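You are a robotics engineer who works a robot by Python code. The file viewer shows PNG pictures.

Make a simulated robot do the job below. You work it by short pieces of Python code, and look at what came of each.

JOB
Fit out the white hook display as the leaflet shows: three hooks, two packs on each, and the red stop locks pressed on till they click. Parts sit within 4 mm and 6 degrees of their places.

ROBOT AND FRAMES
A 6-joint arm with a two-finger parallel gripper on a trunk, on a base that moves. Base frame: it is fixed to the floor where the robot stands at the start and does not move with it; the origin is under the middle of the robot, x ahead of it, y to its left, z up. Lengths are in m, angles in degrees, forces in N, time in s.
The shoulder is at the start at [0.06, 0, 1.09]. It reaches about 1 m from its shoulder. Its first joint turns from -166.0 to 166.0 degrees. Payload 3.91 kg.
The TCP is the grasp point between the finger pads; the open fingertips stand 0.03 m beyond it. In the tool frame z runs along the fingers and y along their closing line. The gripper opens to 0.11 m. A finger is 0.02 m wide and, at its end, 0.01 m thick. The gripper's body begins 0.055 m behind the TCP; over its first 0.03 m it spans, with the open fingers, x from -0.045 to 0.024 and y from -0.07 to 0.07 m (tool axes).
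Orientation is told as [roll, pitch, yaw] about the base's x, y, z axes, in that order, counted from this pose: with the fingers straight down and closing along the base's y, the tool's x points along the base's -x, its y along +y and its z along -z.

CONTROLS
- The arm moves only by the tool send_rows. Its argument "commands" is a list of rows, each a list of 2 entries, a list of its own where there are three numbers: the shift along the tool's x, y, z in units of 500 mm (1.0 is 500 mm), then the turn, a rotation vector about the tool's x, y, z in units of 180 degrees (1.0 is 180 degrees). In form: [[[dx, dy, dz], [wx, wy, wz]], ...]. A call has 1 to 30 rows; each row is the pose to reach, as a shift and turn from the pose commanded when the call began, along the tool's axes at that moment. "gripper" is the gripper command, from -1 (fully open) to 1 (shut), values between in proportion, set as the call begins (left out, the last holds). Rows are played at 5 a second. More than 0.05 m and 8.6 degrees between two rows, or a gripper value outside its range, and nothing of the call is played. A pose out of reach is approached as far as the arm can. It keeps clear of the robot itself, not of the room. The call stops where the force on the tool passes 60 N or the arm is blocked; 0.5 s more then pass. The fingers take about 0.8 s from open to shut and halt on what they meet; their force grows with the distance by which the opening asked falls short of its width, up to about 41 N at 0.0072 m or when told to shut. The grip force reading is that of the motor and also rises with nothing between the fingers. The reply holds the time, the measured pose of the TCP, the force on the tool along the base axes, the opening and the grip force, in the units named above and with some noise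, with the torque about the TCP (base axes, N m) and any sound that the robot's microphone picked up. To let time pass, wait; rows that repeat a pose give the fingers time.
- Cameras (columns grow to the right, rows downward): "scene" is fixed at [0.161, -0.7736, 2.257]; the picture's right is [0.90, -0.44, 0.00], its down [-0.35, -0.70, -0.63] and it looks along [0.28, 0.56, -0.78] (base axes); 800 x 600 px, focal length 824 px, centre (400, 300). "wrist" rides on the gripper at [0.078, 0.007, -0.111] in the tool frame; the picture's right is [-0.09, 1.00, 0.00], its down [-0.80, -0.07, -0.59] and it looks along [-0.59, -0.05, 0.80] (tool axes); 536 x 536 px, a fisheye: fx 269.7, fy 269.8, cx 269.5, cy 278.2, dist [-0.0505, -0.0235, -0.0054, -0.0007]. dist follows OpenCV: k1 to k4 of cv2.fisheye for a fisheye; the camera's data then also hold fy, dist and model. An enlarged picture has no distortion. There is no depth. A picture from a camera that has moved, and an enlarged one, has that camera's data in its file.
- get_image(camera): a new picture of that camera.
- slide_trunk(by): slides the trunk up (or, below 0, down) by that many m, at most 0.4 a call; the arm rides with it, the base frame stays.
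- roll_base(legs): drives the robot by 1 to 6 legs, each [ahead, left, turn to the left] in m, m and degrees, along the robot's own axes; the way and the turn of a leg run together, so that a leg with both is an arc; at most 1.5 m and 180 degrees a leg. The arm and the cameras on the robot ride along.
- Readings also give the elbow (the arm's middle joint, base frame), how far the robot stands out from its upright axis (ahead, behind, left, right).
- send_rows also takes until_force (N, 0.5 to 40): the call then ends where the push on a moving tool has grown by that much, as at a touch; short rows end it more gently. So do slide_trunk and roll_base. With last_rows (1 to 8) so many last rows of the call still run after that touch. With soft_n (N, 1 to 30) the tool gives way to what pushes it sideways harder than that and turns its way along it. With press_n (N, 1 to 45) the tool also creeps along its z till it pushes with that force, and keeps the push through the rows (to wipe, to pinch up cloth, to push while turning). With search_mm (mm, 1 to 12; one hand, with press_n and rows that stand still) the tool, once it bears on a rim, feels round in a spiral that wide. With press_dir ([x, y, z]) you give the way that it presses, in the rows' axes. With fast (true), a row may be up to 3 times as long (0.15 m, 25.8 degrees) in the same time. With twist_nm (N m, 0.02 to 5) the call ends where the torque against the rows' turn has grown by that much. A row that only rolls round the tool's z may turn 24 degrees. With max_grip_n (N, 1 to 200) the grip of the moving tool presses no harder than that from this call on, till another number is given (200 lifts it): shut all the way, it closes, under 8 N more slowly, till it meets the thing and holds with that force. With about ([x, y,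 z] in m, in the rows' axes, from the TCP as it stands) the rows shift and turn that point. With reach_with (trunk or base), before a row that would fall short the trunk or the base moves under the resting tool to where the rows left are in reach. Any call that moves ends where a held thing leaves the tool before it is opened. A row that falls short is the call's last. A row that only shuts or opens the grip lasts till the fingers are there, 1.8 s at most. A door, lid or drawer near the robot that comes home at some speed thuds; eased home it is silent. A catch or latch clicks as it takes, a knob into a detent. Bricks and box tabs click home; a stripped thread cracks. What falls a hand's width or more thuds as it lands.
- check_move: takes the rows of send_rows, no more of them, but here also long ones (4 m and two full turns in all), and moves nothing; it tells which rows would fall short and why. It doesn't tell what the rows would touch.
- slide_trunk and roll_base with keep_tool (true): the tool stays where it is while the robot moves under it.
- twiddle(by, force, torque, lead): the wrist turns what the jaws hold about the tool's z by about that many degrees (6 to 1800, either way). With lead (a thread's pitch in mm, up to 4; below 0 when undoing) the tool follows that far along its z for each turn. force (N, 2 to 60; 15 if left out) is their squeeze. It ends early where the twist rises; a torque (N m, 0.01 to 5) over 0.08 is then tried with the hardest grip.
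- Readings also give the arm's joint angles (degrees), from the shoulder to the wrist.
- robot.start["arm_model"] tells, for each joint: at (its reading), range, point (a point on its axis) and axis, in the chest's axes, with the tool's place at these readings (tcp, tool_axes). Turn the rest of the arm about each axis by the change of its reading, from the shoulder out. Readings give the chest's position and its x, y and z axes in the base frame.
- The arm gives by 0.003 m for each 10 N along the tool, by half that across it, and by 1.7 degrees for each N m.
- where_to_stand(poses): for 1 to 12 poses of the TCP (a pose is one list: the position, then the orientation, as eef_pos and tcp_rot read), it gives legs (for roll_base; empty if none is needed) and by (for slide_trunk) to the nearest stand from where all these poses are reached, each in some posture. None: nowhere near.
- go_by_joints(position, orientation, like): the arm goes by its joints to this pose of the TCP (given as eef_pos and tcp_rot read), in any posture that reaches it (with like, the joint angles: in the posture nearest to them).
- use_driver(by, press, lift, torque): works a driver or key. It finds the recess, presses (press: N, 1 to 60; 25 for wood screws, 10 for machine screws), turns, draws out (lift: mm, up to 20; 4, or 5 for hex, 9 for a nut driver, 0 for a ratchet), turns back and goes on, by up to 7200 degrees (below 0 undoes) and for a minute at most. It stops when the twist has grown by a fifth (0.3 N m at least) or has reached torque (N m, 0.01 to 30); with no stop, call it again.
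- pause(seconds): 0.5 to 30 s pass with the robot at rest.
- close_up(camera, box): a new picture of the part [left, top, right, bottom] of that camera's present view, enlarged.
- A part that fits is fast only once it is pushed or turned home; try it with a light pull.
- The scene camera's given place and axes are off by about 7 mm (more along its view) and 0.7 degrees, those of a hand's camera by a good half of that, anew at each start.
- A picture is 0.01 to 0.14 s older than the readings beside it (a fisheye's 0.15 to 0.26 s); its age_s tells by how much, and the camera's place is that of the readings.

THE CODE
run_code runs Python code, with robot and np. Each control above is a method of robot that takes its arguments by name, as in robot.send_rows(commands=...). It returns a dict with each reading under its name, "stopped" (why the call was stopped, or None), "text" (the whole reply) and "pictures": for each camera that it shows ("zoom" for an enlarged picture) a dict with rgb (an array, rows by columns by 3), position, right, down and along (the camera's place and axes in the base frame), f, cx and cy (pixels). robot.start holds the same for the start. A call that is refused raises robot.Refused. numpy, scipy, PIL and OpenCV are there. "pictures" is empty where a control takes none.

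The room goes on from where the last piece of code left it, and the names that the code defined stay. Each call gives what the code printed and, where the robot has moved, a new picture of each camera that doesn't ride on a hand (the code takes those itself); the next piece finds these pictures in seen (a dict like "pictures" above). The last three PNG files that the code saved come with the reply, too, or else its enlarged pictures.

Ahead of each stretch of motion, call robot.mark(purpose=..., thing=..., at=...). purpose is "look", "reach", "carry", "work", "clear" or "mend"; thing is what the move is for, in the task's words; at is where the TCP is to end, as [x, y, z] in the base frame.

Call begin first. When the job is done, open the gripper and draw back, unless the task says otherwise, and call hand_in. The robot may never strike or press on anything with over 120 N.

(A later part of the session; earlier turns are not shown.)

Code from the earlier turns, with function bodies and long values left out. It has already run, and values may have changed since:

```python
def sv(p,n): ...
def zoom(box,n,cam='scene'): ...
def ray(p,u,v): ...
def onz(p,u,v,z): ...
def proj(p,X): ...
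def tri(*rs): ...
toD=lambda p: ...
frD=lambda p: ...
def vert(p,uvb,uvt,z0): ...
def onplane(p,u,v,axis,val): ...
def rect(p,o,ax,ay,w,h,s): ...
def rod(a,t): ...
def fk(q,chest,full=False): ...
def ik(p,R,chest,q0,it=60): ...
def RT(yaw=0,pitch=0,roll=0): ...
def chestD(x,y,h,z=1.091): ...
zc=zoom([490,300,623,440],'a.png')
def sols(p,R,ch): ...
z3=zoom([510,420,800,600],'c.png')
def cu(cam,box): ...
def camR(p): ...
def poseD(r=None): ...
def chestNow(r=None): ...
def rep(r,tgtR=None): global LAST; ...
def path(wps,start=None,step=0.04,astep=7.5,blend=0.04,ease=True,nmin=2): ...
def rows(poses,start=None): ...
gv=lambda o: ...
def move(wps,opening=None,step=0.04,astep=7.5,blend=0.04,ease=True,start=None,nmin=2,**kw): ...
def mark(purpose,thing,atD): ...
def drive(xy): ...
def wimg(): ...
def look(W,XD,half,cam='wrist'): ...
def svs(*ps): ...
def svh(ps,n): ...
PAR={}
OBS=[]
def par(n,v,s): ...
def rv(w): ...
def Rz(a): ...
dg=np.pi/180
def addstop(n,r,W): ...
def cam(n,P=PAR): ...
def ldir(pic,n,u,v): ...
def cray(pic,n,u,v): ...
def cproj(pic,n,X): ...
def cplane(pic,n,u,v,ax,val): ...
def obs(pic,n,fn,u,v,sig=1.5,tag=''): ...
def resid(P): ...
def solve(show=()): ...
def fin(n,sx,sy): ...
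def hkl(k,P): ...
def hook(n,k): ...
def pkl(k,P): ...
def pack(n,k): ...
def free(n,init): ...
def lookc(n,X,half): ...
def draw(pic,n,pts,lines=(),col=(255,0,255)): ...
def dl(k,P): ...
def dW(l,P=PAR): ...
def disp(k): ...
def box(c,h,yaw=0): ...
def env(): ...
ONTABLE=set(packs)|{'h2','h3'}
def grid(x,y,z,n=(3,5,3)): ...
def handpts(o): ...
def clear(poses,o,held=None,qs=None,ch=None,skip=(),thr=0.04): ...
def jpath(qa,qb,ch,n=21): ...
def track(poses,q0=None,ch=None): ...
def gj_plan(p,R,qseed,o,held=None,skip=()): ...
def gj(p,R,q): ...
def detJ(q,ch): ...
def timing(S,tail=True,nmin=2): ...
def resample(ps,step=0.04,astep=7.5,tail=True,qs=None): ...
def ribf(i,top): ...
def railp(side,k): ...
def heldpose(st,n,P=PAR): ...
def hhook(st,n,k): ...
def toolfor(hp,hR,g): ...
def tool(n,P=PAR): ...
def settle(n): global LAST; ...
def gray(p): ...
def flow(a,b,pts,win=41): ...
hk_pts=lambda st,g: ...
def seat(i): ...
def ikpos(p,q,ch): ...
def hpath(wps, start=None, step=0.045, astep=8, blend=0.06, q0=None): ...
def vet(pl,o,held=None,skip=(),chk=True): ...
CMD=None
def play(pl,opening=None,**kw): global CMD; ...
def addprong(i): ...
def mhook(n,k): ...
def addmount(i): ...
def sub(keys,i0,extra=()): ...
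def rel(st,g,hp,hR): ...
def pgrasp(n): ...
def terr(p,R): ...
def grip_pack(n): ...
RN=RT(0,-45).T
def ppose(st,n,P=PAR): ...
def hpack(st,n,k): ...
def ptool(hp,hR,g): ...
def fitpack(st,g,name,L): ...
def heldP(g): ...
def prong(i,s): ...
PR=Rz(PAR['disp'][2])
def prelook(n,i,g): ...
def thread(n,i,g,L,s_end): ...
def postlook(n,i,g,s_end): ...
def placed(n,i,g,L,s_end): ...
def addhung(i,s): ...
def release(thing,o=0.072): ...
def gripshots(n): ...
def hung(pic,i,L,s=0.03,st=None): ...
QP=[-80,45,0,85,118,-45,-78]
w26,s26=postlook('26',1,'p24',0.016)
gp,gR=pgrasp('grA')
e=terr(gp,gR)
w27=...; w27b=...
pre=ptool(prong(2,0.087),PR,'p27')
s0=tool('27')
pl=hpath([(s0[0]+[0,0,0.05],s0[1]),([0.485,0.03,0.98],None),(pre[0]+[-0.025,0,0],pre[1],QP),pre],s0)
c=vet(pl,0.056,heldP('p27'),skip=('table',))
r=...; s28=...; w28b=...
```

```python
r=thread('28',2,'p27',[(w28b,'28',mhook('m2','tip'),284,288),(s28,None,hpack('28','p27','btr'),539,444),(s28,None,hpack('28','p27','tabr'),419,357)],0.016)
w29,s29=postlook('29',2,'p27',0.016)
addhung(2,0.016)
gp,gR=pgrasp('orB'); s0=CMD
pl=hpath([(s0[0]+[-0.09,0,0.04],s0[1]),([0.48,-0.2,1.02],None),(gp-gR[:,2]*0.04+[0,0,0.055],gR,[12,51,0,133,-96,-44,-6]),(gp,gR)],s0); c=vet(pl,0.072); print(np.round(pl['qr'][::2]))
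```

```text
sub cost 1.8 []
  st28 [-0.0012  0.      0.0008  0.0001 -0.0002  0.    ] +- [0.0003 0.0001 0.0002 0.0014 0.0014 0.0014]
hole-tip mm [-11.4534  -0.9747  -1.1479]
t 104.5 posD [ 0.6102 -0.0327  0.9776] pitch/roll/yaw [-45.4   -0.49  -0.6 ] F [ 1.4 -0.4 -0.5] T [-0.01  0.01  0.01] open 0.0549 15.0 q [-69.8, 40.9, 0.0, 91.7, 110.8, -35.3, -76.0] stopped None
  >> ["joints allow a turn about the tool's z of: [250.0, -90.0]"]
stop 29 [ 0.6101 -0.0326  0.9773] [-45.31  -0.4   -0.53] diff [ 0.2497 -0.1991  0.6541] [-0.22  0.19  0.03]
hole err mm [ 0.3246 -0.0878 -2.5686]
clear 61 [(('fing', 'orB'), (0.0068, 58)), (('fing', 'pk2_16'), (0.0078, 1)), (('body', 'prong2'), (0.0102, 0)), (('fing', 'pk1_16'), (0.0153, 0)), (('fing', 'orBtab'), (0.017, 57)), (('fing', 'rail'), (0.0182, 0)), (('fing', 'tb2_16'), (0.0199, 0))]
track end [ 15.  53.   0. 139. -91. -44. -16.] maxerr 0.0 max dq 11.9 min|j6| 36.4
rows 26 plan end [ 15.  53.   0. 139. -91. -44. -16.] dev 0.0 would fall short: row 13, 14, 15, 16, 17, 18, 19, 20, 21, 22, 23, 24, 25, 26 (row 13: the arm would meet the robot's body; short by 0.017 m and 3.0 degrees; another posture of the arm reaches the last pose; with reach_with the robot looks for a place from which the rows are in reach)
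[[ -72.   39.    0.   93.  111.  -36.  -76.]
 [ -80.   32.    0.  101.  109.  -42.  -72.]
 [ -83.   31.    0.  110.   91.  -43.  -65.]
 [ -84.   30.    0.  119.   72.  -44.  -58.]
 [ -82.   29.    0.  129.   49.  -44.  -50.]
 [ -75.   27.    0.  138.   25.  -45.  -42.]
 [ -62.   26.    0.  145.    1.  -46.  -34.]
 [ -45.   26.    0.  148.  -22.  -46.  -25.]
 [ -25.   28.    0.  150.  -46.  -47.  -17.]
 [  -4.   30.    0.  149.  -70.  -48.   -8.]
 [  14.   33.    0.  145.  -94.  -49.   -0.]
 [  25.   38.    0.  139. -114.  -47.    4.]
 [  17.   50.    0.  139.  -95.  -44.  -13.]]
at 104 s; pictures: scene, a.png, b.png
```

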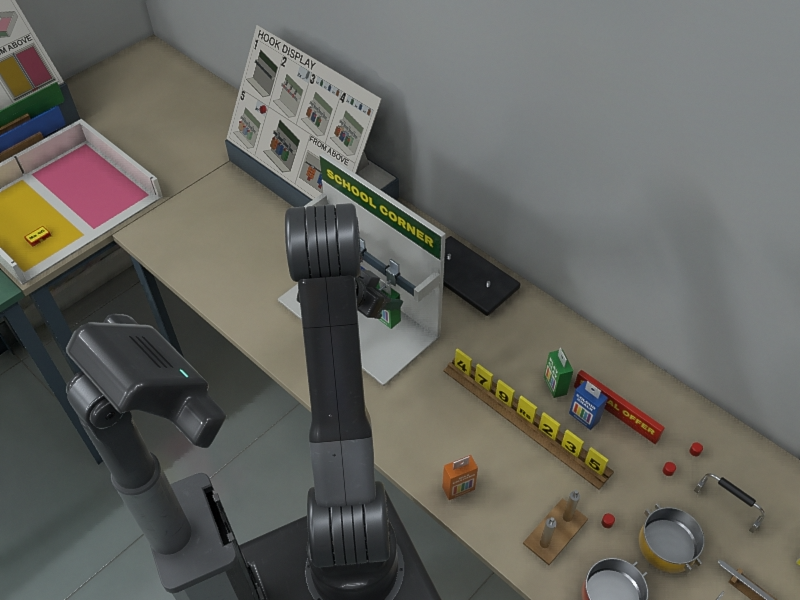

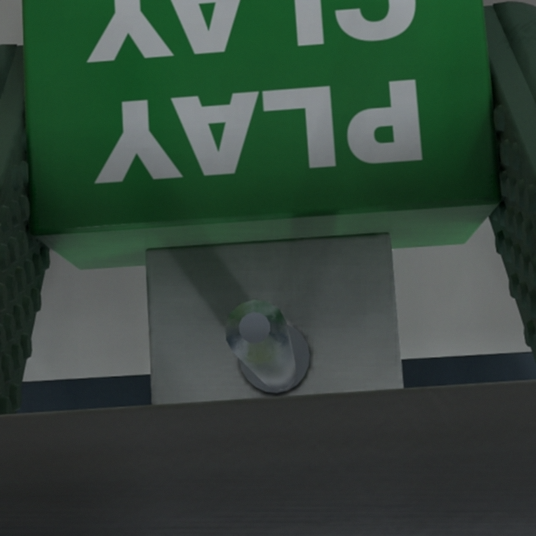

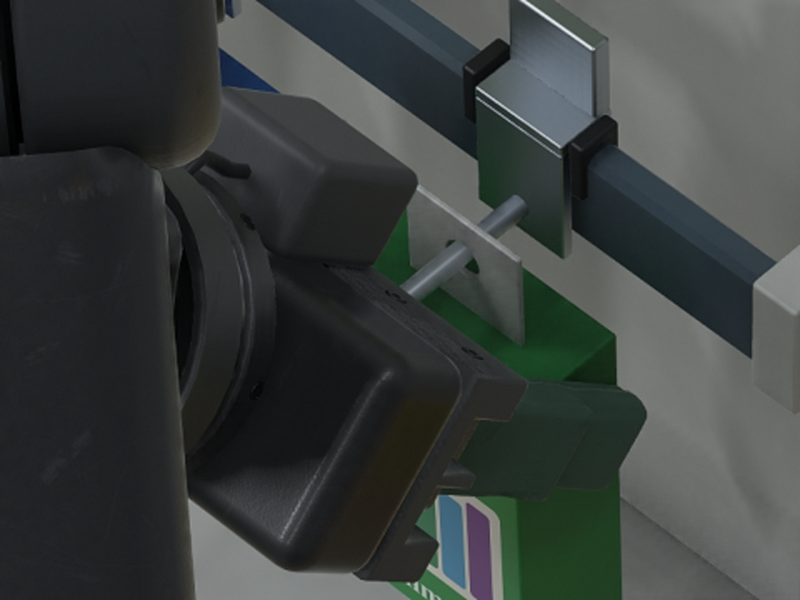

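```python
placed('29',2,'p27',[(s29,None,hpack('29','p27','btr'),616,336),(s29,None,hpack('29','p27','tabr'),520,262),(w29,'29',mhook('m2','tip'),254,327)],0.016)
print(np.round(sols(gp,gR,chestNow())))
par('orB2',PAR['orB']-[0,0,180],[.001,.001,1]); gp2,gR2=pgrasp('orB2'); ss=sols(gp2,gR2,chestNow()); print(np.round(ss))
pl1=hpath([(s0[0]+[-0.085,0,0.045],s0[1]),([0.56,-0.2,1.03],None),([0.54,-0.33,1.01],None),(gp-gR[:,2]*0.03+[0,0,0.06],gR,[12,51,0,133,-96,-44,-6]),(gp,gR)],s0); c=vet(pl1,0.072)
pl2=hpath([(s0[0]+[-0.09,0,0.045],s0[1]),(gp2-gR2[:,2]*0.05+[0,0,0.03],gR2,[-30,51,0,110,140,-60,-30]),(gp2,gR2)],s0); c=vet(pl2,0.072); print(np.round(pl2['qr'][::2]))
```

```text
sub cost 3.4 []
  st29 [-0.0013 -0.0003  0.0009  0.0001  0.0004 -0.0006] +- [0.0004 0.0002 0.0002 0.0014 0.0014 0.0014]
hole err mm [-0.9661 -0.3698 -1.6997]
[[  10.   49.    0.  119.   71.   48. -164.]
 [  15.   53.    0.  139.  -91.  -44.  -16.]]
[[-37.  51.   0. 106. 141. -62. -21.]]
clear 61 [(('fing', 'orB'), (0.0068, 58)), (('fing', 'pk2_16'), (0.0079, 1)), (('body', 'prong2'), (0.0102, 0)), (('fing', 'prong2'), (0.0113, 12)), (('fing', 'pk1_16'), (0.0153, 0)), (('fing', 'orBtab'), (0.0173, 57)), (('fing', 'rail'), (0.0182, 0))]
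track end [ 15.  53.   0. 139. -91. -44. -16.] maxerr 0.0 max dq 11.9 min|j6| 36.4
rows 25 plan end [ 15.  53.   0. 139. -91. -44. -16.] dev 0.0 every row is in reach
clear 61 [(('fing', 'orB'), (0.0075, 58)), (('fing', 'pk2_16'), (0.0078, 2)), (('body', 'prong2'), (0.0102, 0)), (('fing', 'prong2'), (0.0104, 13)), (('fing', 'pk1_16'), (0.0153, 0)), (('fing', 'rail'), (0.0182, 0)), (('fing', 'orBtab'), (0.0195, 58))]
track end [-37.  51.   0. 106. 141. -62. -21.] maxerr 0.0 max dq 4.7 min|j6| 36.4
rows 19 plan end [-37.  51.   0. 106. 141. -62. -21.] dev 0.0 every row is in reach
[[-71.  39.   0.  93. 112. -36. -76.]
 [-78.  32.   0.  99. 117. -43. -72.]
 [-75.  31.   0. 102. 123. -49. -65.]
 [-71.  32.   0. 104. 127. -54. -57.]
 [-67.  33.   0. 105. 132. -58. -50.]
 [-61.  35.   0. 105. 136. -62. -44.]
 [-55.  37.   0. 105. 140. -66. -38.]
 [-48.  39.   0. 104. 143. -69. -32.]
 [-39.  45.   0. 104. 145. -68. -24.]
 [-37.  51.   0. 106. 141. -62. -21.]]
at 104 s; pictures: scene
```

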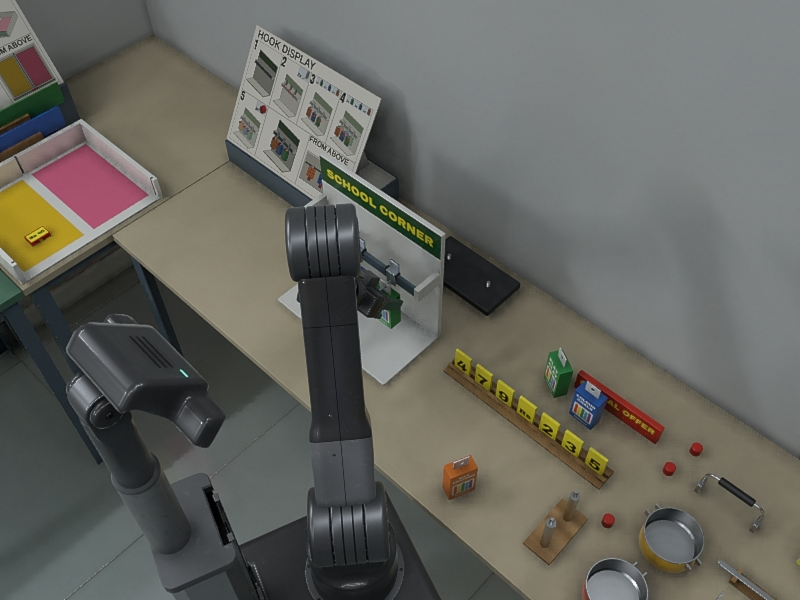

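```python
gp,gR=gp2,gR2
pl=hpath([(s0[0]+[-0.10,0,0.05],s0[1]),(gp-gR[:,2]*0.05+[0,0,0.03],gR,[-30,51,0,110,140,-60,-30]),(gp,gR)],s0); c=vet(pl,0.072)
release('green pack')
mark('reach','orange pack',gp); r=play(pl); e=terr(gp,gR)
if abs(e[1])<0.003 and not r['stopped']: w30,w30b,s30=gripshots('30')
```

```text
clear 61 [(('fing', 'orB'), (0.0075, 58)), (('fing', 'pk2_16'), (0.0078, 2)), (('body', 'prong2'), (0.0102, 0)), (('fing', 'pk1_16'), (0.0153, 0)), (('fing', 'rail'), (0.0182, 0)), (('fing', 'orBtab'), (0.0195, 58)), (('fing', 'prong2'), (0.0196, 14))]
track end [-37.  51.   0. 106. 141. -62. -21.] maxerr 0.0 max dq 4.7 min|j6| 36.4
rows 19 plan end [-37.  51.   0. 106. 141. -62. -21.] dev 0.0 every row is in reach
t 105.2 posD [ 0.6099 -0.0325  0.978 ] pitch/roll/yaw [-45.3   -0.49  -0.6 ] F [-0.9 -0.2 -0.2] T [-0.01  0.    0.02] open 0.072 0.1 q [-69.8, 40.8, 0.0, 91.7, 111.0, -35.4, -76.2] stopped None
  >> ['mean force: [0.02, 0.01, -0.64]', "joints allow a turn about the tool's z of: [250.0, -90.0]"]
t 110.0 posD [ 0.4741 -0.3572  0.8905] pitch/roll/yaw [ -44.9    -0.21 -113.61] F [ 0.2 -0.3  0.5] T [ 0.03 -0.01  0.  ] open 0.072 0.1 q [-36.7, 50.7, 0.0, 105.6, 141.8, -62.1, -20.9] stopped None
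  >> ["joints allow a turn about the tool's z of: [190.0, -150.0]"]
tool err mm [ 0.8492  0.0286 -1.3771]
t 111.7 posD [ 0.4724 -0.3581  0.8898] pitch/roll/yaw [ -45.2     0.07 -113.63] F [ 0.6 -1.2  1.1] T [-0.07 -0.03  0.04] open 0.0548 15.7 q [-36.9, 50.7, 0.0, 105.6, 141.6, -62.2, -20.4] stopped None
  >> ['mean force: [-0.11, 0.13, 0.29]', "joints allow a turn about the tool's z of: [190.0, -150.0]"]
stop 30 [ 0.4725 -0.3583  0.8898] [ -45.22    0.12 -113.52] diff [-0.1889  0.4893  0.0521] [-0.22 -0.04 -0.08]
at 112 s; pictures: scene, a.png, b.png
```

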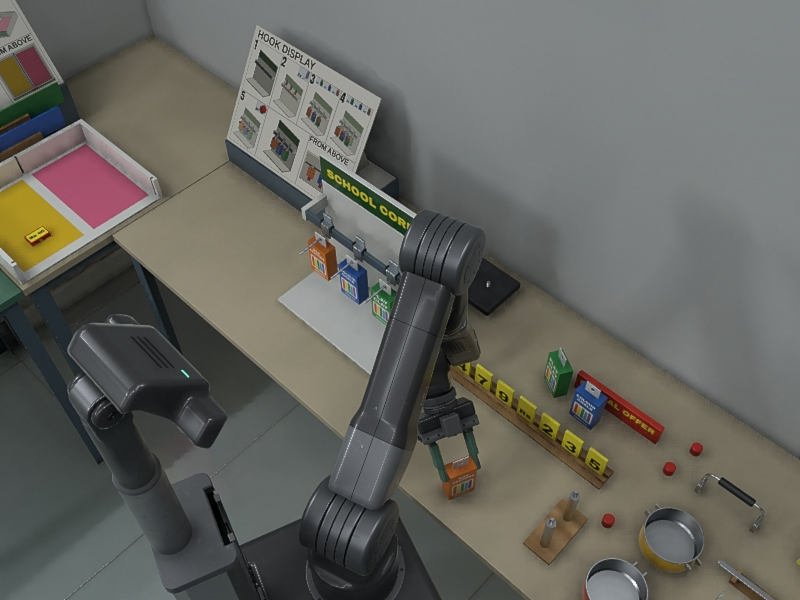

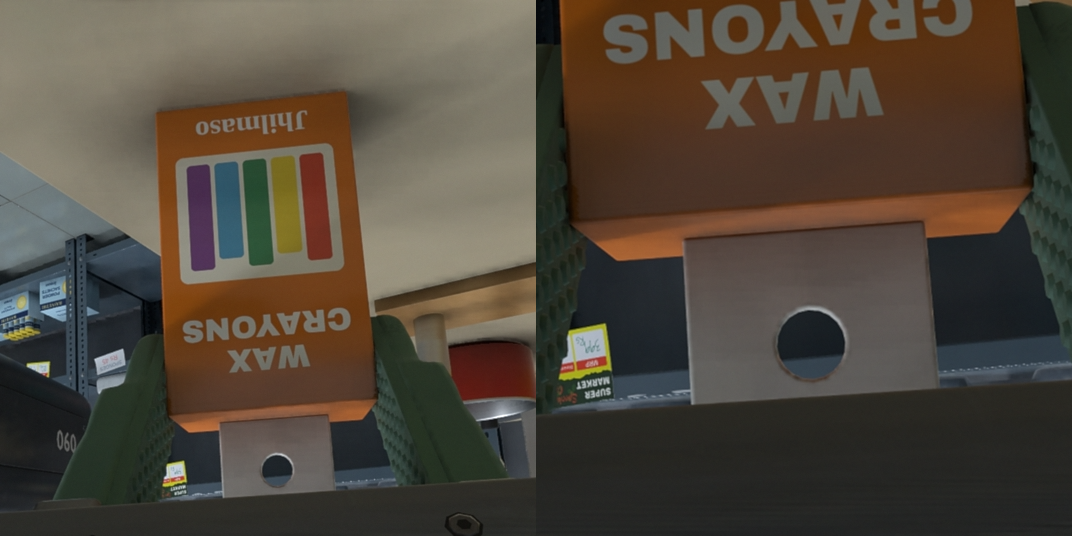

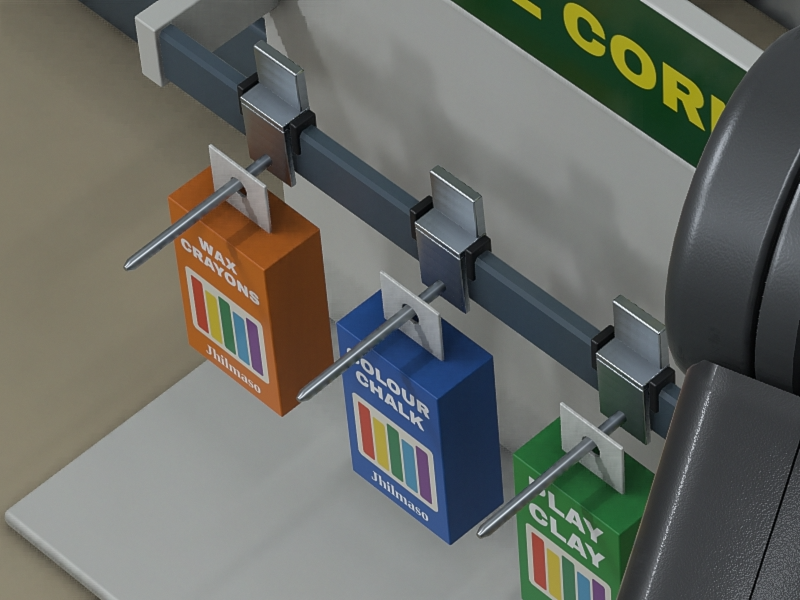

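```python
def remount(i,L,yawsig=0.3):
    n='m%d'%i; par(n,PAR[n],[.0005,.0003,.0003,.2*dg,2*dg,yawsig*dg]); i0=len(OBS)
    for pic,st,k,u,v in L: obs(pic,st,mhook(n,k),u,v,1,tag=k)
    sub([n],i0); print('  tip',mhook(n,'tip')(PAR),PAR[n][3:]/dg)
remount(0,[(s30,None,'tip',125.5,267.5),(s30,None,'t1',254.5,45.5),(s30,None,'B',291,186)])
remount(1,[(s30,None,'tip',298.5,399),(s30,None,'t1',430.5,171),(s30,None,'B',465,313)])
remount(2,[(s30,None,'tip',479.5,535.5),(s30,None,'t1',613,300.5),(s30,None,'B',646,444)])
hung(s30,0,[('ftl',168,195),('ftr',265,271),('btr',319,230),('fbr',282,416),('fbl',190,343),('tabl',209,145),('tabr',268,191)])
hung(s30,1,[('ftl',336,322),('ftr',439,401),('btr',493,355),('fbr',450,545),('fbl',353,469),('tabl',381,271),('tabr',441,318)])
hung(s30,2,[('ftl',514,452),('ftr',621,534),('tabl',561,402),('tabr',623,450)])
fitpack('30','p30','orB2',[(w30,'fbl',347,91),(w30,'fbr',157,111),(w30b,'ftl',496,188),(w30b,'ftr',36,222),(w30b,'btl',464,232),(w30b,'btr',81,260),(w30b,'hole',275,343)])
ONTABLE.discard('orB')
pre=ptool(prong(0,0.087),PR,'p30'); s0=tool('30')
pl=hpath([(s0[0]+[0,0,0.05],s0[1]),([0.48,0.08,0.978],None),(pre[0]+[-0.025,0,0],pre[1],QP),pre],s0); c=vet(pl,0.056,heldP('p30'),skip=('table',))
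print('tilt',max(np.degrees(np.arccos((R@RN)[2,2])) for p,R in pl['dense']),'low',np.round([(p+heldP('p30')@R.T)[:,2].min() for p,R in pl['poses']],3))
```

```text
sub cost 1.4 []
  m0 [ 0.6412  0.1578  0.996   0.0012 -0.0339 -0.0069] +- [0.0003 0.0002 0.0003 0.0034 0.0083 0.0048]
  tip [0.566  0.1584 0.9934] [ 0.0687 -1.9433 -0.3971]
sub cost 1.5 []
  m1 [ 0.6405  0.062   0.9958  0.0002 -0.0356 -0.008 ] +- [0.0003 0.0002 0.0003 0.0034 0.0085 0.0047]
  tip [0.5653 0.0626 0.9931] [ 0.0109 -2.0415 -0.4577]
sub cost 0.8 []
  m2 [ 0.64   -0.0329  0.9959  0.004  -0.038  -0.002 ] +- [0.0003 0.0002 0.0003 0.0034 0.0085 0.0045]
  tip [ 0.5648 -0.0327  0.9931] [ 0.2309 -2.1761 -0.1149]
hung 0 s,y mm [16.856  -1.7964] roll,pitch,yaw [ 1.2 -1.1 -0.6] rms 1.4
hung 1 s,y mm [17.0181 -1.1586] roll,pitch,yaw [ 0.7 -1.  -0.1] rms 1.1
hung 2 s,y mm [16.6272 -0.846 ] roll,pitch,yaw [ 2.4 -3.8  0.1] rms 0.5
expected [-0.0214  0.001   0.0012]
sub cost 7.2 []
  p30 [-0.0214  0.      0.0015 -0.0022  0.0024  0.0006] +- [0.0003 0.0001 0.0004 0.0056 0.0056 0.0043]
clear 61 [(('held', 'prong0'), (0.0121, 60)), (('fing', 'prong0'), (0.0309, 60))]
track end [-87.  52.   0.  68. 125. -53. -82.] maxerr 0.0 max dq 5.8 min|j6| 53.0
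rows 18 plan end [-87.  52.   0.  68. 125. -53. -82.] dev 0.0 every row is in reach
tilt 5.868339335164582 low [0.817 0.841 0.852 0.854 0.855 0.857 0.859 0.862 0.864 0.867 0.871 0.874 0.878 0.883 0.886 0.888 0.889 0.889]
at 112 s; pictures: scene
```

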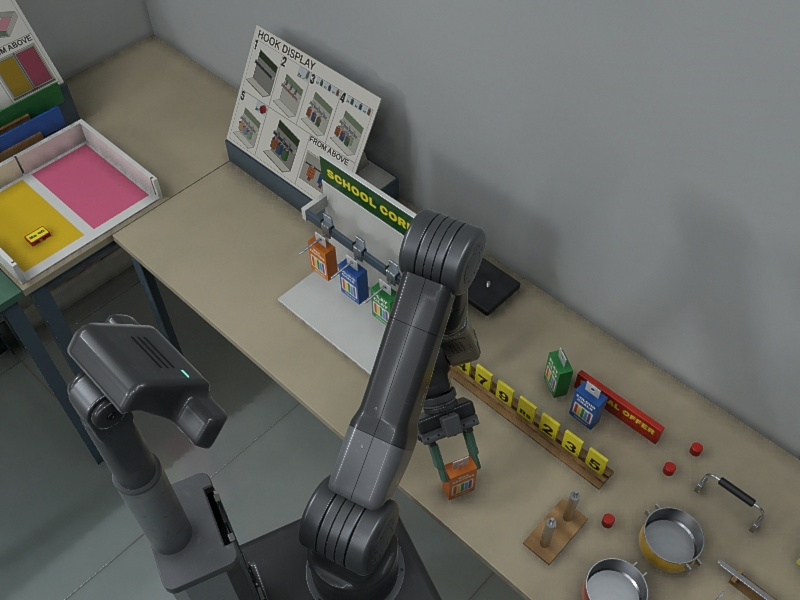

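```python
S2=0.0474
mark('carry','orange pack',ptool(prong(0,S2),PR,'p30')[0])
r=play(pl); w31,w31b,s31=prelook('31',0,'p30')
```

```text
t 116.4 posD [0.5388 0.158  0.9816] pitch/roll/yaw [-45.1   -0.07  -0.37] F [ 0.2  0.2 -0.4] T [ 0.03 -0.03 -0.01] open 0.0548 15.4 q [-86.8, 51.4, 0.0, 68.9, 125.5, -52.6, -82.0] stopped None
  >> ["joints allow a turn about the tool's z of: [250.0, -90.0]"]
['mean force: [0.01, 0.21, -0.68]']
stop 31 [0.5382 0.1582 0.9814] [-45.12  -0.01  -0.31] diff [ 1.1363 -0.2118  0.6846] [-0.17 -0.03 -0.  ]
pred hole,tip [array([267., 266.]), array([272., 252.])] hole-tip mm [-11.5762  -0.2005   2.0519]
at 117 s; pictures: scene, a.png, b.png
```

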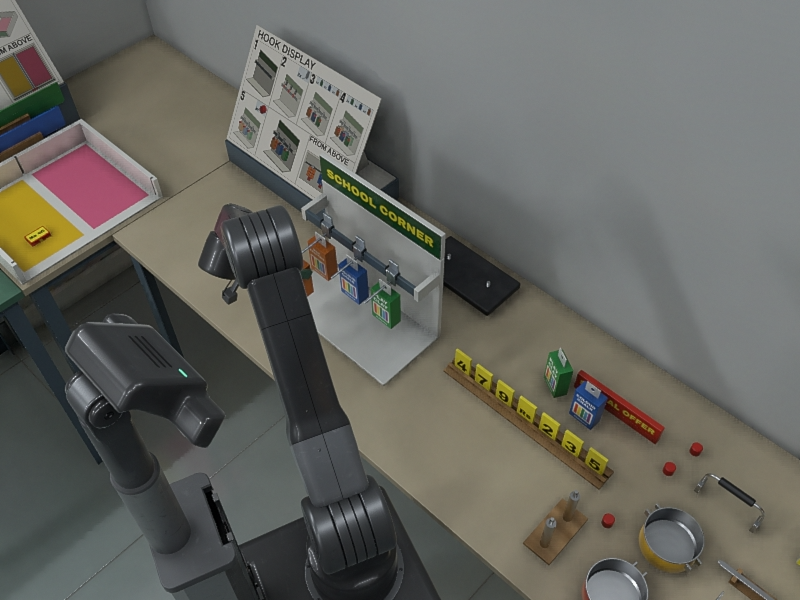

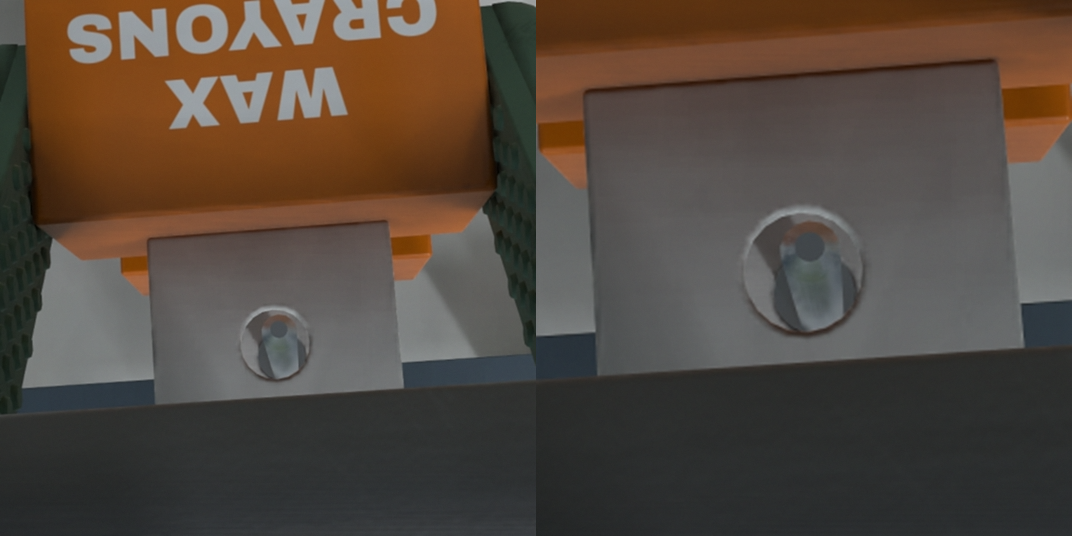

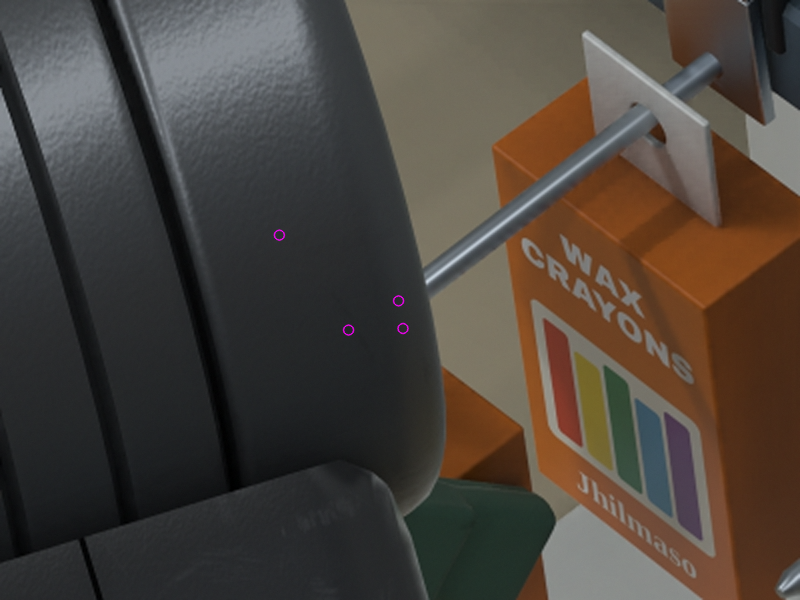

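```python
r=thread('31',0,'p30',[(w31b,'31',mhook('m0','tip'),273,247),(s31,None,hpack('31','p30','btr'),522,428)],S2)
w32,s32=postlook('32',0,'p30',S2)
addhung(0,S2)
gp,gR=pgrasp('blB'); s0=CMD; print(np.round(sols(gp,gR,chestNow()))); print(np.round(sols(gp-gR[:,2]*0.04+[0,0,0.04],gR,chestNow())))
g_,R_=pgrasp('grB'); print(np.round(sols(g_,R_,chestNow())))
clear([(gp,gR)],0.072); clear([(g_,R_)],0.072)
for n,u,v in [('card9 top l',147,352),('card9 top r',213,402),('cardRs top r',309,473)]: print(n,cplane(zc,None,u,v,0,0.672))
print(cplane(z3,None,247,294,2,0.8),cplane(z3,None,287,250,2,0.8),cplane(z3,None,160,373,2,0.808),cplane(z3,None,97,446,2,0.808))
b=cplane(z3,None,160,373,2,0.808); print(tri((b,np.array([0,0,1.])),cray(z3,None,182,302)))
```

```text
sub cost 1.4 []
  st31 [-0.0014 -0.0001  0.0004  0.0001 -0.     -0.0001] +- [0.0004 0.0002 0.0002 0.0014 0.0014 0.0014]
hole-tip mm [-12.6964  -0.3176   2.5   ]
t 119.4 posD [0.5795 0.1579 0.9788] pitch/roll/yaw [-45.1   -0.07  -0.37] F [ 0.9 -0.5  0.2] T [ 0.02 -0.01 -0.02] open 0.0548 15.6 q [-83.2, 53.1, 0.0, 65.9, 126.0, -50.8, -85.6] stopped None
  >> ["joints allow a turn about the tool's z of: [250.0, -80.0]"]
stop 32 [0.5788 0.1577 0.978 ] [-45.15   0.03  -0.32] diff [1.3299 0.3662 1.5564] [-0.21 -0.09  0.08]
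hole err mm [ 1.2063 -0.5201 -2.2202]
[[ -19.   53.    0.  104.    1.  -22.   -1.]
 [  -3.   52.    0.   98.  142.   18. -154.]]
[[ -19.   42.    0.  109.    2.  -16.   -1.]
 [  -5.   40.    0.  100.  118.   11. -128.]]
[[ -27.   56.    0.  104. -125.   31.  157.]
 [ -31.   54.    0.   87.   94.  -27.  -64.]]
clear 1 [(('fing', 'blB'), (0.008, 0)), (('fing', 'grB'), (0.0132, 0)), (('fing', 'blBtab'), (0.02, 0)), (('fing', 'grBtab'), (0.0273, 0)), (('body', 'cards'), (0.0364, 0)), (('fing', 'red'), (0.0384, 0))]
clear 1 [(('fing', 'grB'), (0.008, 0)), (('cam', 'cards'), (0.0147, 0)), (('fing', 'blB'), (0.0154, 0)), (('fing', 'grBtab'), (0.02, 0)), (('fing', 'blBtab'), (0.0309, 0)), (('body', 'cards'), (0.0363, 0)), (('fing', 'red'), (0.0388, 0))]
card9 top l [ 0.672  -0.2968  0.8636]
card9 top r [ 0.672  -0.3364  0.8623]
cardRs top r [ 0.672  -0.3925  0.8618]
[ 0.6506 -0.5723  0.8   ] [ 0.6979 -0.5737  0.8   ] [ 0.558  -0.5637  0.808 ] [ 0.4876 -0.5635  0.808 ]
(array([ 0.5577, -0.5628,  0.914 ]), [np.float64(0.0009350557776550873), np.float64(0.0009350557776550767)])
at 119 s; pictures: scene, a.png, b.png
```

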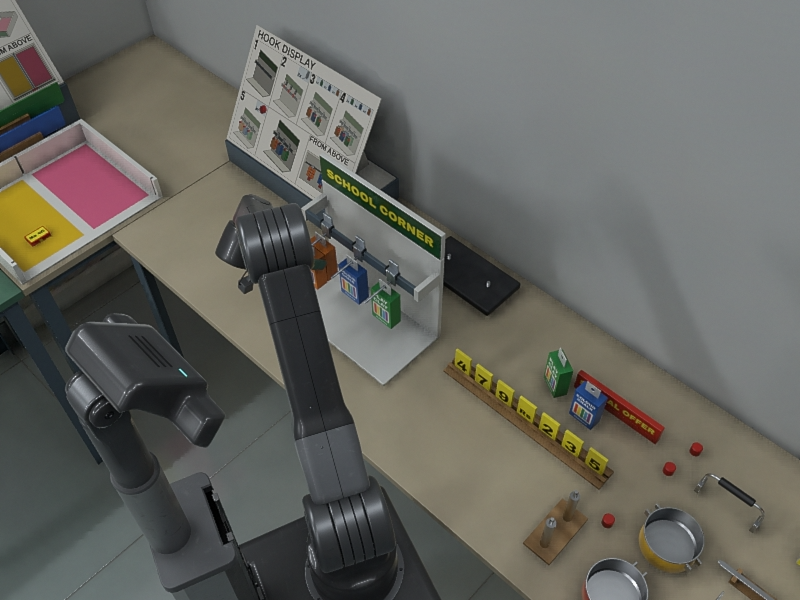

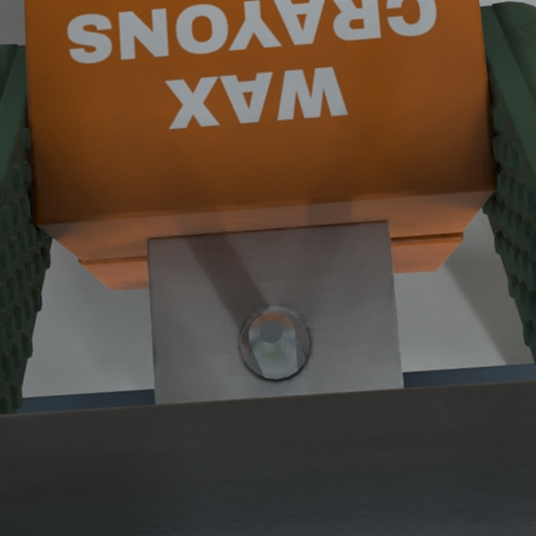

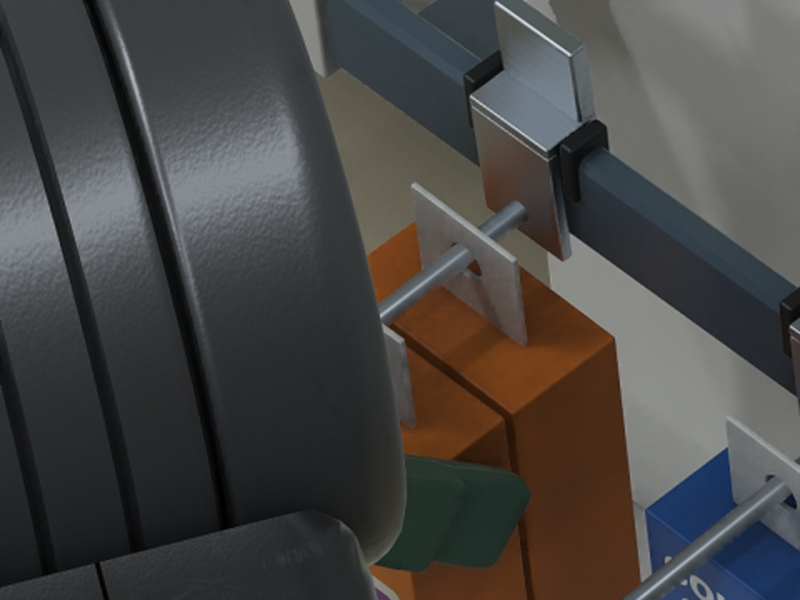

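```python
pl=hpath([(s0[0]+[-0.075,0,0.04],s0[1]),([0.50,-0.06,1.02],None),([0.58,-0.22,1.01],None),(gp-gR[:,2]*0.05+[0,0,0.035],gR,[-19,42,0,109,2,-16,-1]),(gp,gR)],s0); c=vet(pl,0.072); print(np.round(pl['qr'][::2]))
```

```text
clear 61 [(('fing', 'pk0_47'), (0.0078, 0)), (('fing', 'blB'), (0.008, 58)), (('fing', 'pk0_16'), (0.009, 0)), (('fing', 'grB'), (0.0132, 60)), (('fing', 'blBtab'), (0.0195, 56)), (('fing', 'tb0_47'), (0.02, 0)), (('fing', 'pk1_16'), (0.0222, 0))]
track end [-19.  53.   0. 104.   1. -22.  -1.] maxerr 0.0 max dq 8.5 min|j6| 18.6
rows 20 plan end [-19.  53.   0. 104.   1. -22.  -1.] dev 0.0 every row is in reach
[[-85.  52.   0.  67. 126. -52. -85.]
 [-90.  45.   0.  77. 121. -54. -79.]
 [-89.  38.   0.  94. 105. -50. -68.]
 [-86.  32.   0. 108.  88. -44. -57.]
 [-76.  29.   0. 117.  72. -39. -46.]
 [-62.  29.   0. 121.  55. -33. -36.]
 [-48.  31.   0. 121.  39. -28. -25.]
 [-34.  35.   0. 118.  22. -23. -14.]
 [-22.  41.   0. 111.   7. -19.  -4.]
 [-19.  51.   0. 105.   2. -21.  -1.]]
at 119 s; pictures: scene
```

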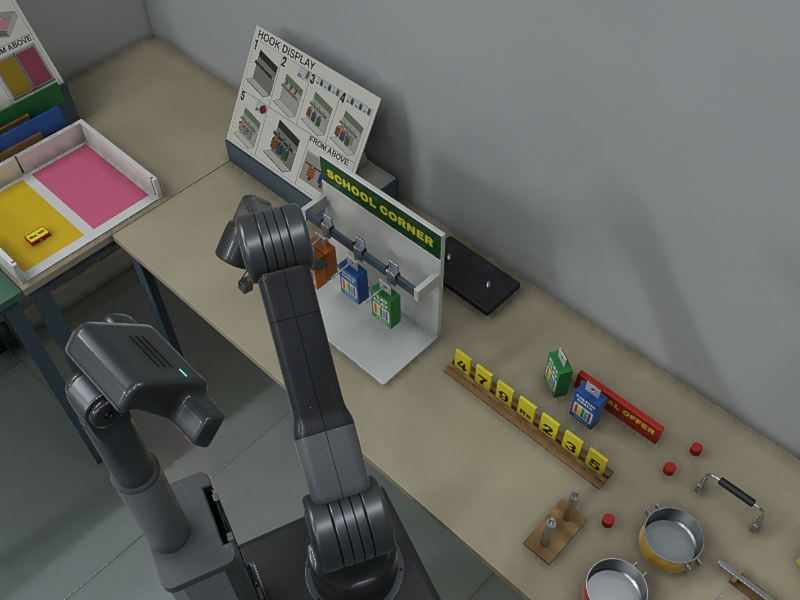

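```python
release('orange pack')
mark('reach','blue pack',gp); r=play(pl); e=terr(gp,gR)
if abs(e[1])<0.003 and not r['stopped']: w33,w33b,s33=gripshots('33')
```

```text
t 120.1 posD [0.5796 0.1574 0.9792] pitch/roll/yaw [-45.1   -0.07  -0.37] F [-0.   0.2  0. ] T [-0.04  0.01  0.02] open 0.0716 0.1 q [-83.1, 53.1, 0.0, 65.9, 126.0, -50.8, -85.7] stopped None
  >> ['mean force: [0.44, -0.16, -0.41]', "joints allow a turn about the tool's z of: [250.0, -80.0]"]
t 125.1 posD [ 0.7452 -0.4568  0.8878] pitch/roll/yaw [-45.3    0.21  -3.19] F [-0.2 -0.5 -0.1] T [-0.02 -0.   -0.03] open 0.0716 0.1 q [-19.7, 53.5, 0.0, 103.7, 2.5, -22.5, -1.1] stopped None
  >> ["joints allow a turn about the tool's z of: [170.0, -170.0]"]
tool err mm [2.2831 0.169  1.0073]
t 126.7 posD [ 0.7453 -0.457   0.888 ] pitch/roll/yaw [-45.2    0.07  -3.23] F [ 0.1 -0.7  1.9] T [-0.03 -0.01 -0.03] open 0.0548 15.3 q [-19.7, 53.5, 0.0, 103.6, 2.9, -22.3, -1.4] stopped None
  >> ['mean force: [0.05, -0.03, 0.27]', "joints allow a turn about the tool's z of: [170.0, -170.0]"]
stop 33 [ 0.7454 -0.457   0.8879] [-45.24   0.13  -3.18] diff [-0.0721  0.1085  0.2365] [-0.16 -0.09  0.02]
at 127 s; pictures: scene, a.png, b.png
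```

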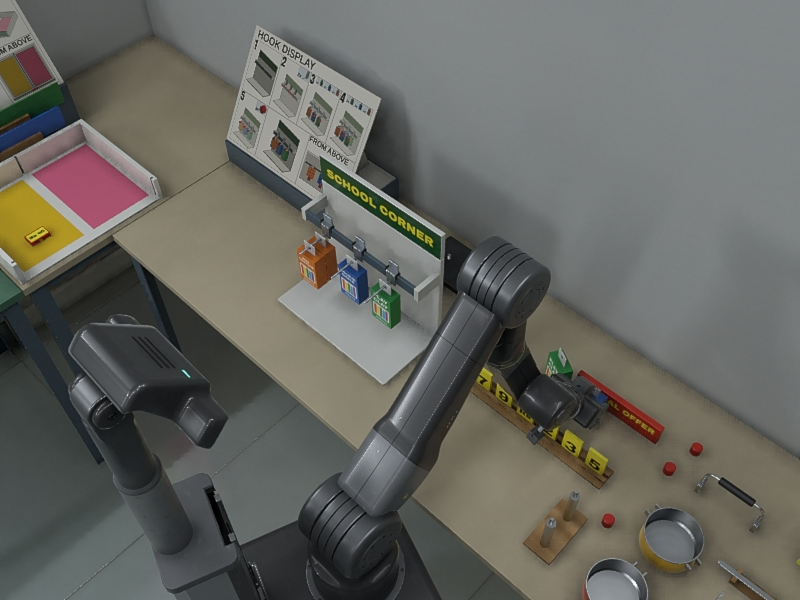

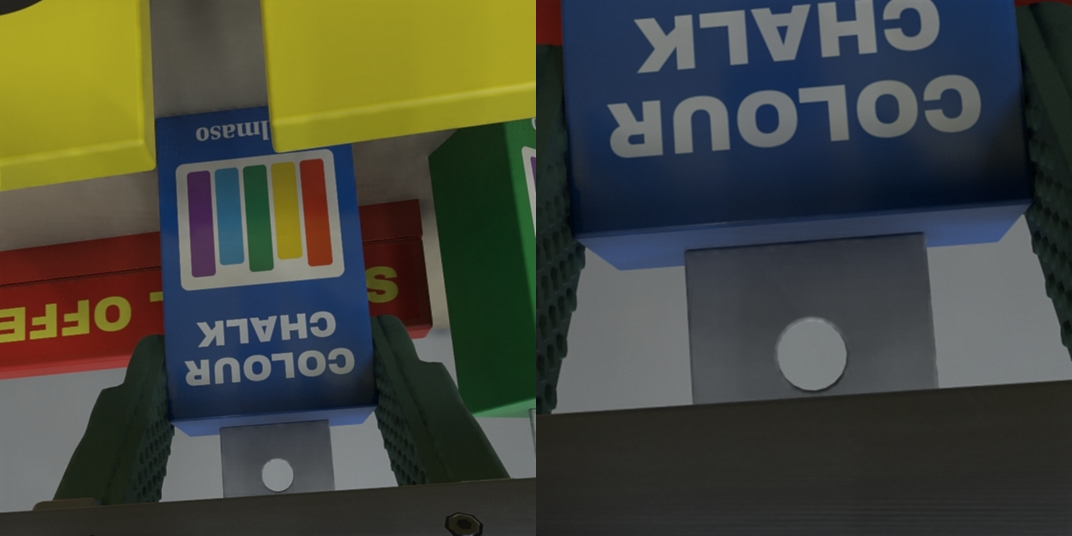

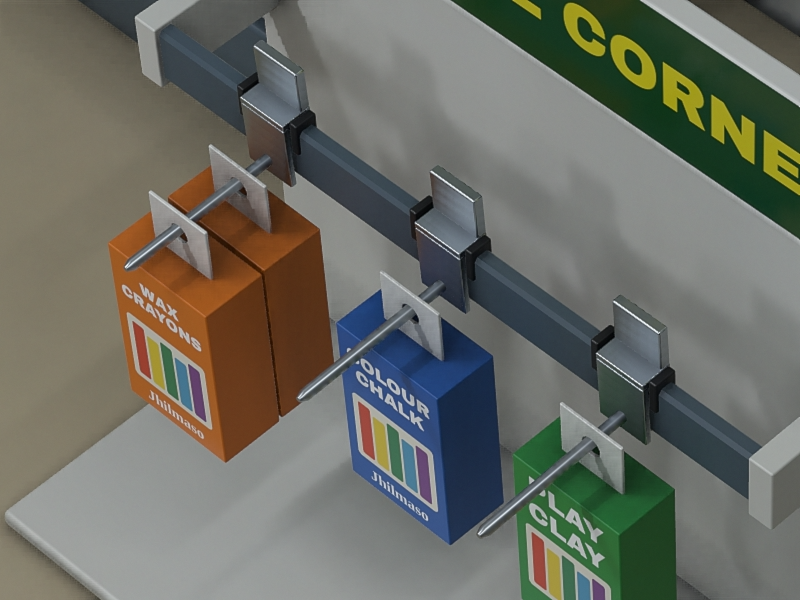

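```python
hung(s33,0,[('ftl',108,241),('ftr',206,317),('btr',261,274),('fbr',226,463),('fbl',134,390),('tabl',149,191),('tabr',208,236)])
fitpack('33','p33','blB',[(w33,'fbr',157,118),(w33b,'ftl',495,201),(w33b,'ftr',39,236),(w33b,'btl',463,241),(w33b,'btr',83,270),(w33b,'hole',276,354)])
ONTABLE.discard('blB')
pre=ptool(prong(1,0.087),PR,'p33'); s0=tool('33')
pl=hpath([(s0[0]+[0,0,0.135],s0[1]),([0.57,-0.21,1.01],None),([0.495,-0.05,0.99],None),(pre[0]+[-0.028,0,0],pre[1],QP),pre],s0); c=vet(pl,0.056,heldP('p33'),skip=('table',))
print('tilt',max(np.degrees(np.arccos((R@RN)[2,2])) for p,R in pl['dense']),'low',np.round([(p+heldP('p33')@R.T)[:,2].min() for p,R in pl['poses']],3)); print(np.round(pl['qr'][::2]))
```

```text
hung 0 s,y mm [48.1793 -1.7301] roll,pitch,yaw [ 0.6 -0.9 -0.1] rms 1.4
expected [-0.0233  0.0002  0.0004]
sub cost 6.2 []
  p33 [-0.0235  0.      0.0018  0.0015  0.0043  0.0004] +- [0.0003 0.0001 0.0005 0.0056 0.006  0.0045]
Traceback (most recent call last):
  File "code73", line 6, in <module>
    pl=hpath([(s0[0]+[0,0,0.135],s0[1]),([0.57,-0.21,1.01],None),([0.495,-0.05,0.99],None),(pre[0]+[-0.028,0,0],pre[1],QP),pre],s0); c=vet(pl,0.056,heldP('p33'),skip=('table',))
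  File "code40", line 24, in hpath
    q,e=ik(p+(p1-p)*t,sl(t).as_matrix(),ch,q); assert e<1e-3,('ik',e,q); Q.append(q)
                                                      ^^^^^^
AssertionError: ('ik', np.float64(0.0015990362664306096), array([-19.0254,  34.723 ,   0.    , 101.0538,  16.0032,  -1.2435, -15.2599]))
at 127 s; pictures: none, as the robot has not moved
```

```python
pl=hpath([(s0[0]+[0,0,0.04],s0[1]),(s0[0]+[-0.01,0,0.135],None),([0.57,-0.21,1.01],None),([0.495,-0.05,0.99],None),(pre[0]+[-0.028,0,0],pre[1],QP),pre],s0); c=vet(pl,0.056,heldP('p33'),skip=('table',))
print('tilt',max(np.degrees(np.arccos((R@RN)[2,2])) for p,R in pl['dense']),'low',np.round([(p+heldP('p33')@R.T)[:,2].min() for p,R in pl['poses']],3)); print(np.round(pl['qr'][::2]))
if c>0.0105:
    mark('carry','blue pack',ptool(prong(1,S2),PR,'p33')[0])
    r=play(pl); w34,w34b,s34=prelook('34',1,'p33')
```

```text
clear 61 [(('held', 'prong1'), (0.0119, 60)), (('fing', 'grB'), (0.0211, 1)), (('held', 'red'), (0.0221, 4)), (('held', 'prong2'), (0.0249, 47)), (('held', 'grBtab'), (0.0278, 14)), (('fing', 'prong2'), (0.0288, 46)), (('held', 'grB'), (0.0302, 0))]
track end [-84.  44.   0.  85. 118. -46. -74.] maxerr 0.0 max dq 9.9 min|j6| 19.6
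rows 18 plan end [-84.  44.   0.  85. 118. -46. -74.] dev 0.0 every row is in reach
tilt 11.726368917240718 low [0.817 0.852 0.896 0.928 0.933 0.931 0.929 0.927 0.925 0.921 0.917 0.912 0.906 0.901 0.896 0.891 0.889 0.889]
[[-20.  51.   0. 104.   3. -21.  -2.]
 [-21.  41.   0. 107.  13. -20.  -8.]
 [-30.  33.   0. 113.  32. -25. -19.]
 [-42.  30.   0. 117.  46. -29. -28.]
 [-56.  29.   0. 119.  61. -33. -37.]
 [-69.  30.   0. 117.  76. -36. -46.]
 [-80.  33.   0. 110.  91. -40. -55.]
 [-86.  38.   0.  99. 106. -44. -64.]
 [-85.  44.   0.  86. 118. -46. -72.]]
t 131.5 posD [0.5352 0.063  0.9778] pitch/roll/yaw [-44.9    0.07  -0.13] F [-0.1 -1.  -0.6] T [-0.01  0.    0.  ] open 0.0548 15.4 q [-83.2, 44.1, 0.0, 85.1, 118.6, -45.2, -74.4] stopped None
  >> ["joints allow a turn about the tool's z of: [240.0, -90.0]"]
['mean force: [-0.06, -0.14, -0.46]']
stop 34 [0.5348 0.0626 0.9774] [-44.95   0.11  -0.04] diff [ 0.977  -0.0302  1.3203] [-0.18 -0.09 -0.07]
pred hole,tip [array([267., 266.]), array([270., 280.])] hole-tip mm [-12.6283   0.0716  -0.3303]
at 132 s; pictures: scene, a.png, b.png
```

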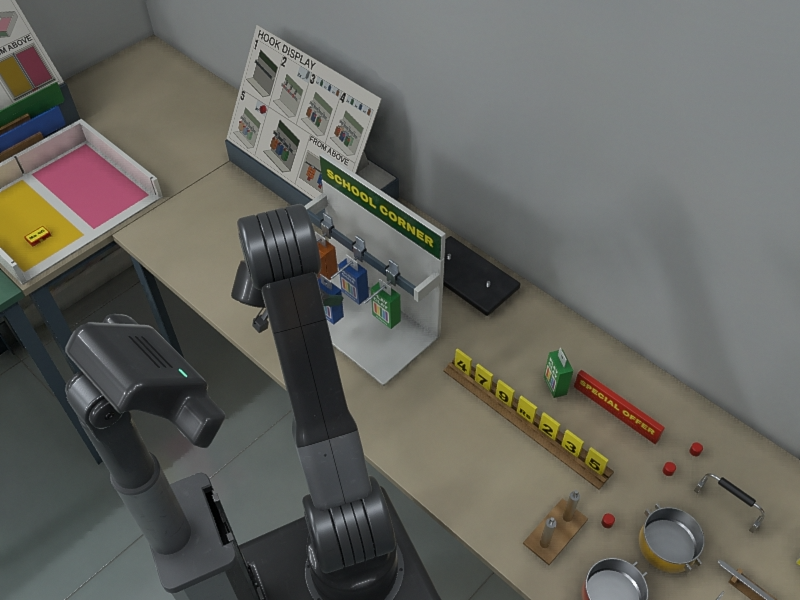

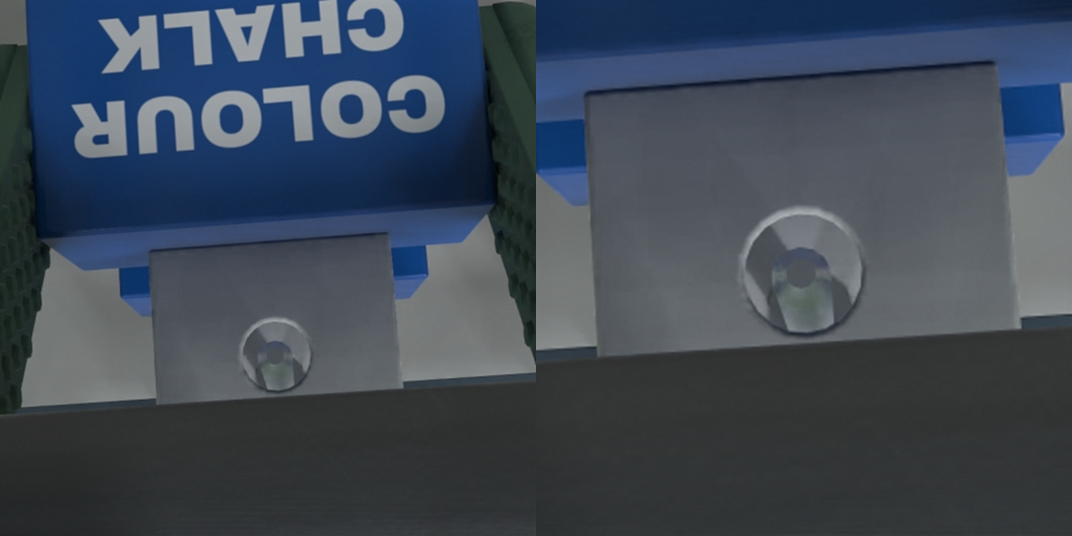

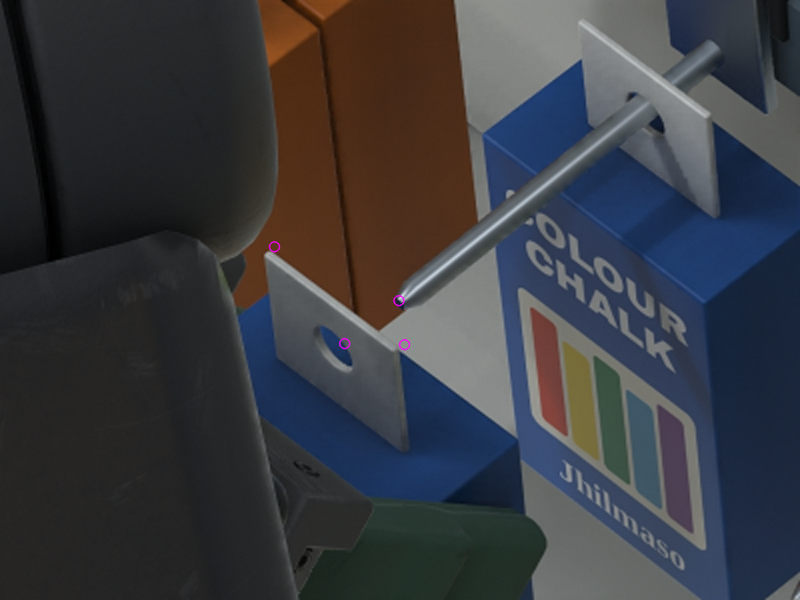

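```python
r=thread('34',1,'p33',[(w34b,'34',mhook('m1','tip'),265,273),(s34,None,hpack('34','p33','btr'),517,438),(s34,None,hpack('34','p33','tabr'),397,348),(s34,None,hpack('34','p33','tabl'),267,253)],S2)
w35,s35=postlook('35',1,'p33',S2)
addhung(1,S2)
gp,gR=pgrasp('grB'); s0=CMD
pl=hpath([(s0[0]+[-0.075,0,0.04],s0[1]),([0.505,-0.08,1.02],None),([0.58,-0.21,1.01],None),(gp-gR[:,2]*0.05+[0,0,0.035],gR,[-31,50,0,90,94,-27,-64]),(gp,gR)],s0); c=vet(pl,0.072); print(np.round(pl['qr'][::2]))
```

```text
sub cost 3.8 []
  st34 [-0.0016  0.0003  0.0006  0.     -0.0002  0.0002] +- [0.0002 0.0002 0.0002 0.0014 0.0014 0.0014]
hole-tip mm [-13.9442   0.4007   0.3318]
t 134.3 posD [0.579  0.0623 0.9778] pitch/roll/yaw [-45.2   -0.35  -0.15] F [ 0.1 -0.6  0.2] T [ 0.04  0.   -0.02] open 0.0548 14.3 q [-78.8, 45.5, 0.0, 81.9, 118.7, -43.3, -78.9] stopped None
  >> ["joints allow a turn about the tool's z of: [250.0, -90.0]"]
stop 35 [0.5783 0.0622 0.9779] [-45.23  -0.25  -0.05] diff [ 1.3521  0.2201 -0.1146] [-0.29 -0.05 -0.  ]
hole err mm [ 2.9702 -0.018  -0.8186]
clear 61 [(('fing', 'pk1_47'), (0.0079, 2)), (('fing', 'grB'), (0.0079, 58)), (('fing', 'pk1_16'), (0.0099, 0)), (('cam', 'cards'), (0.0147, 60)), (('fing', 'pk0_47'), (0.0164, 0)), (('fing', 'prong2'), (0.018, 21)), (('fing', 'grBtab'), (0.0199, 57))]
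track end [-31.  54.   0.  87.  94. -27. -64.] maxerr 0.0 max dq 6.4 min|j6| 27.2
rows 16 plan end [-31.  54.   0.  87.  94. -27. -64.] dev 0.0 every row is in reach
[[-81.  44.   0.  83. 119. -45. -78.]
 [-85.  36.   0.  91. 120. -48. -76.]
 [-78.  30.   0. 102. 118. -45. -76.]
 [-67.  28.   0. 107. 115. -41. -76.]
 [-55.  29.   0. 107. 112. -37. -75.]
 [-44.  35.   0. 101. 109. -33. -75.]
 [-35.  42.   0.  94. 104. -30. -74.]
 [-32.  52.   0.  88.  96. -27. -66.]]
at 134 s; pictures: scene, a.png, b.png
```

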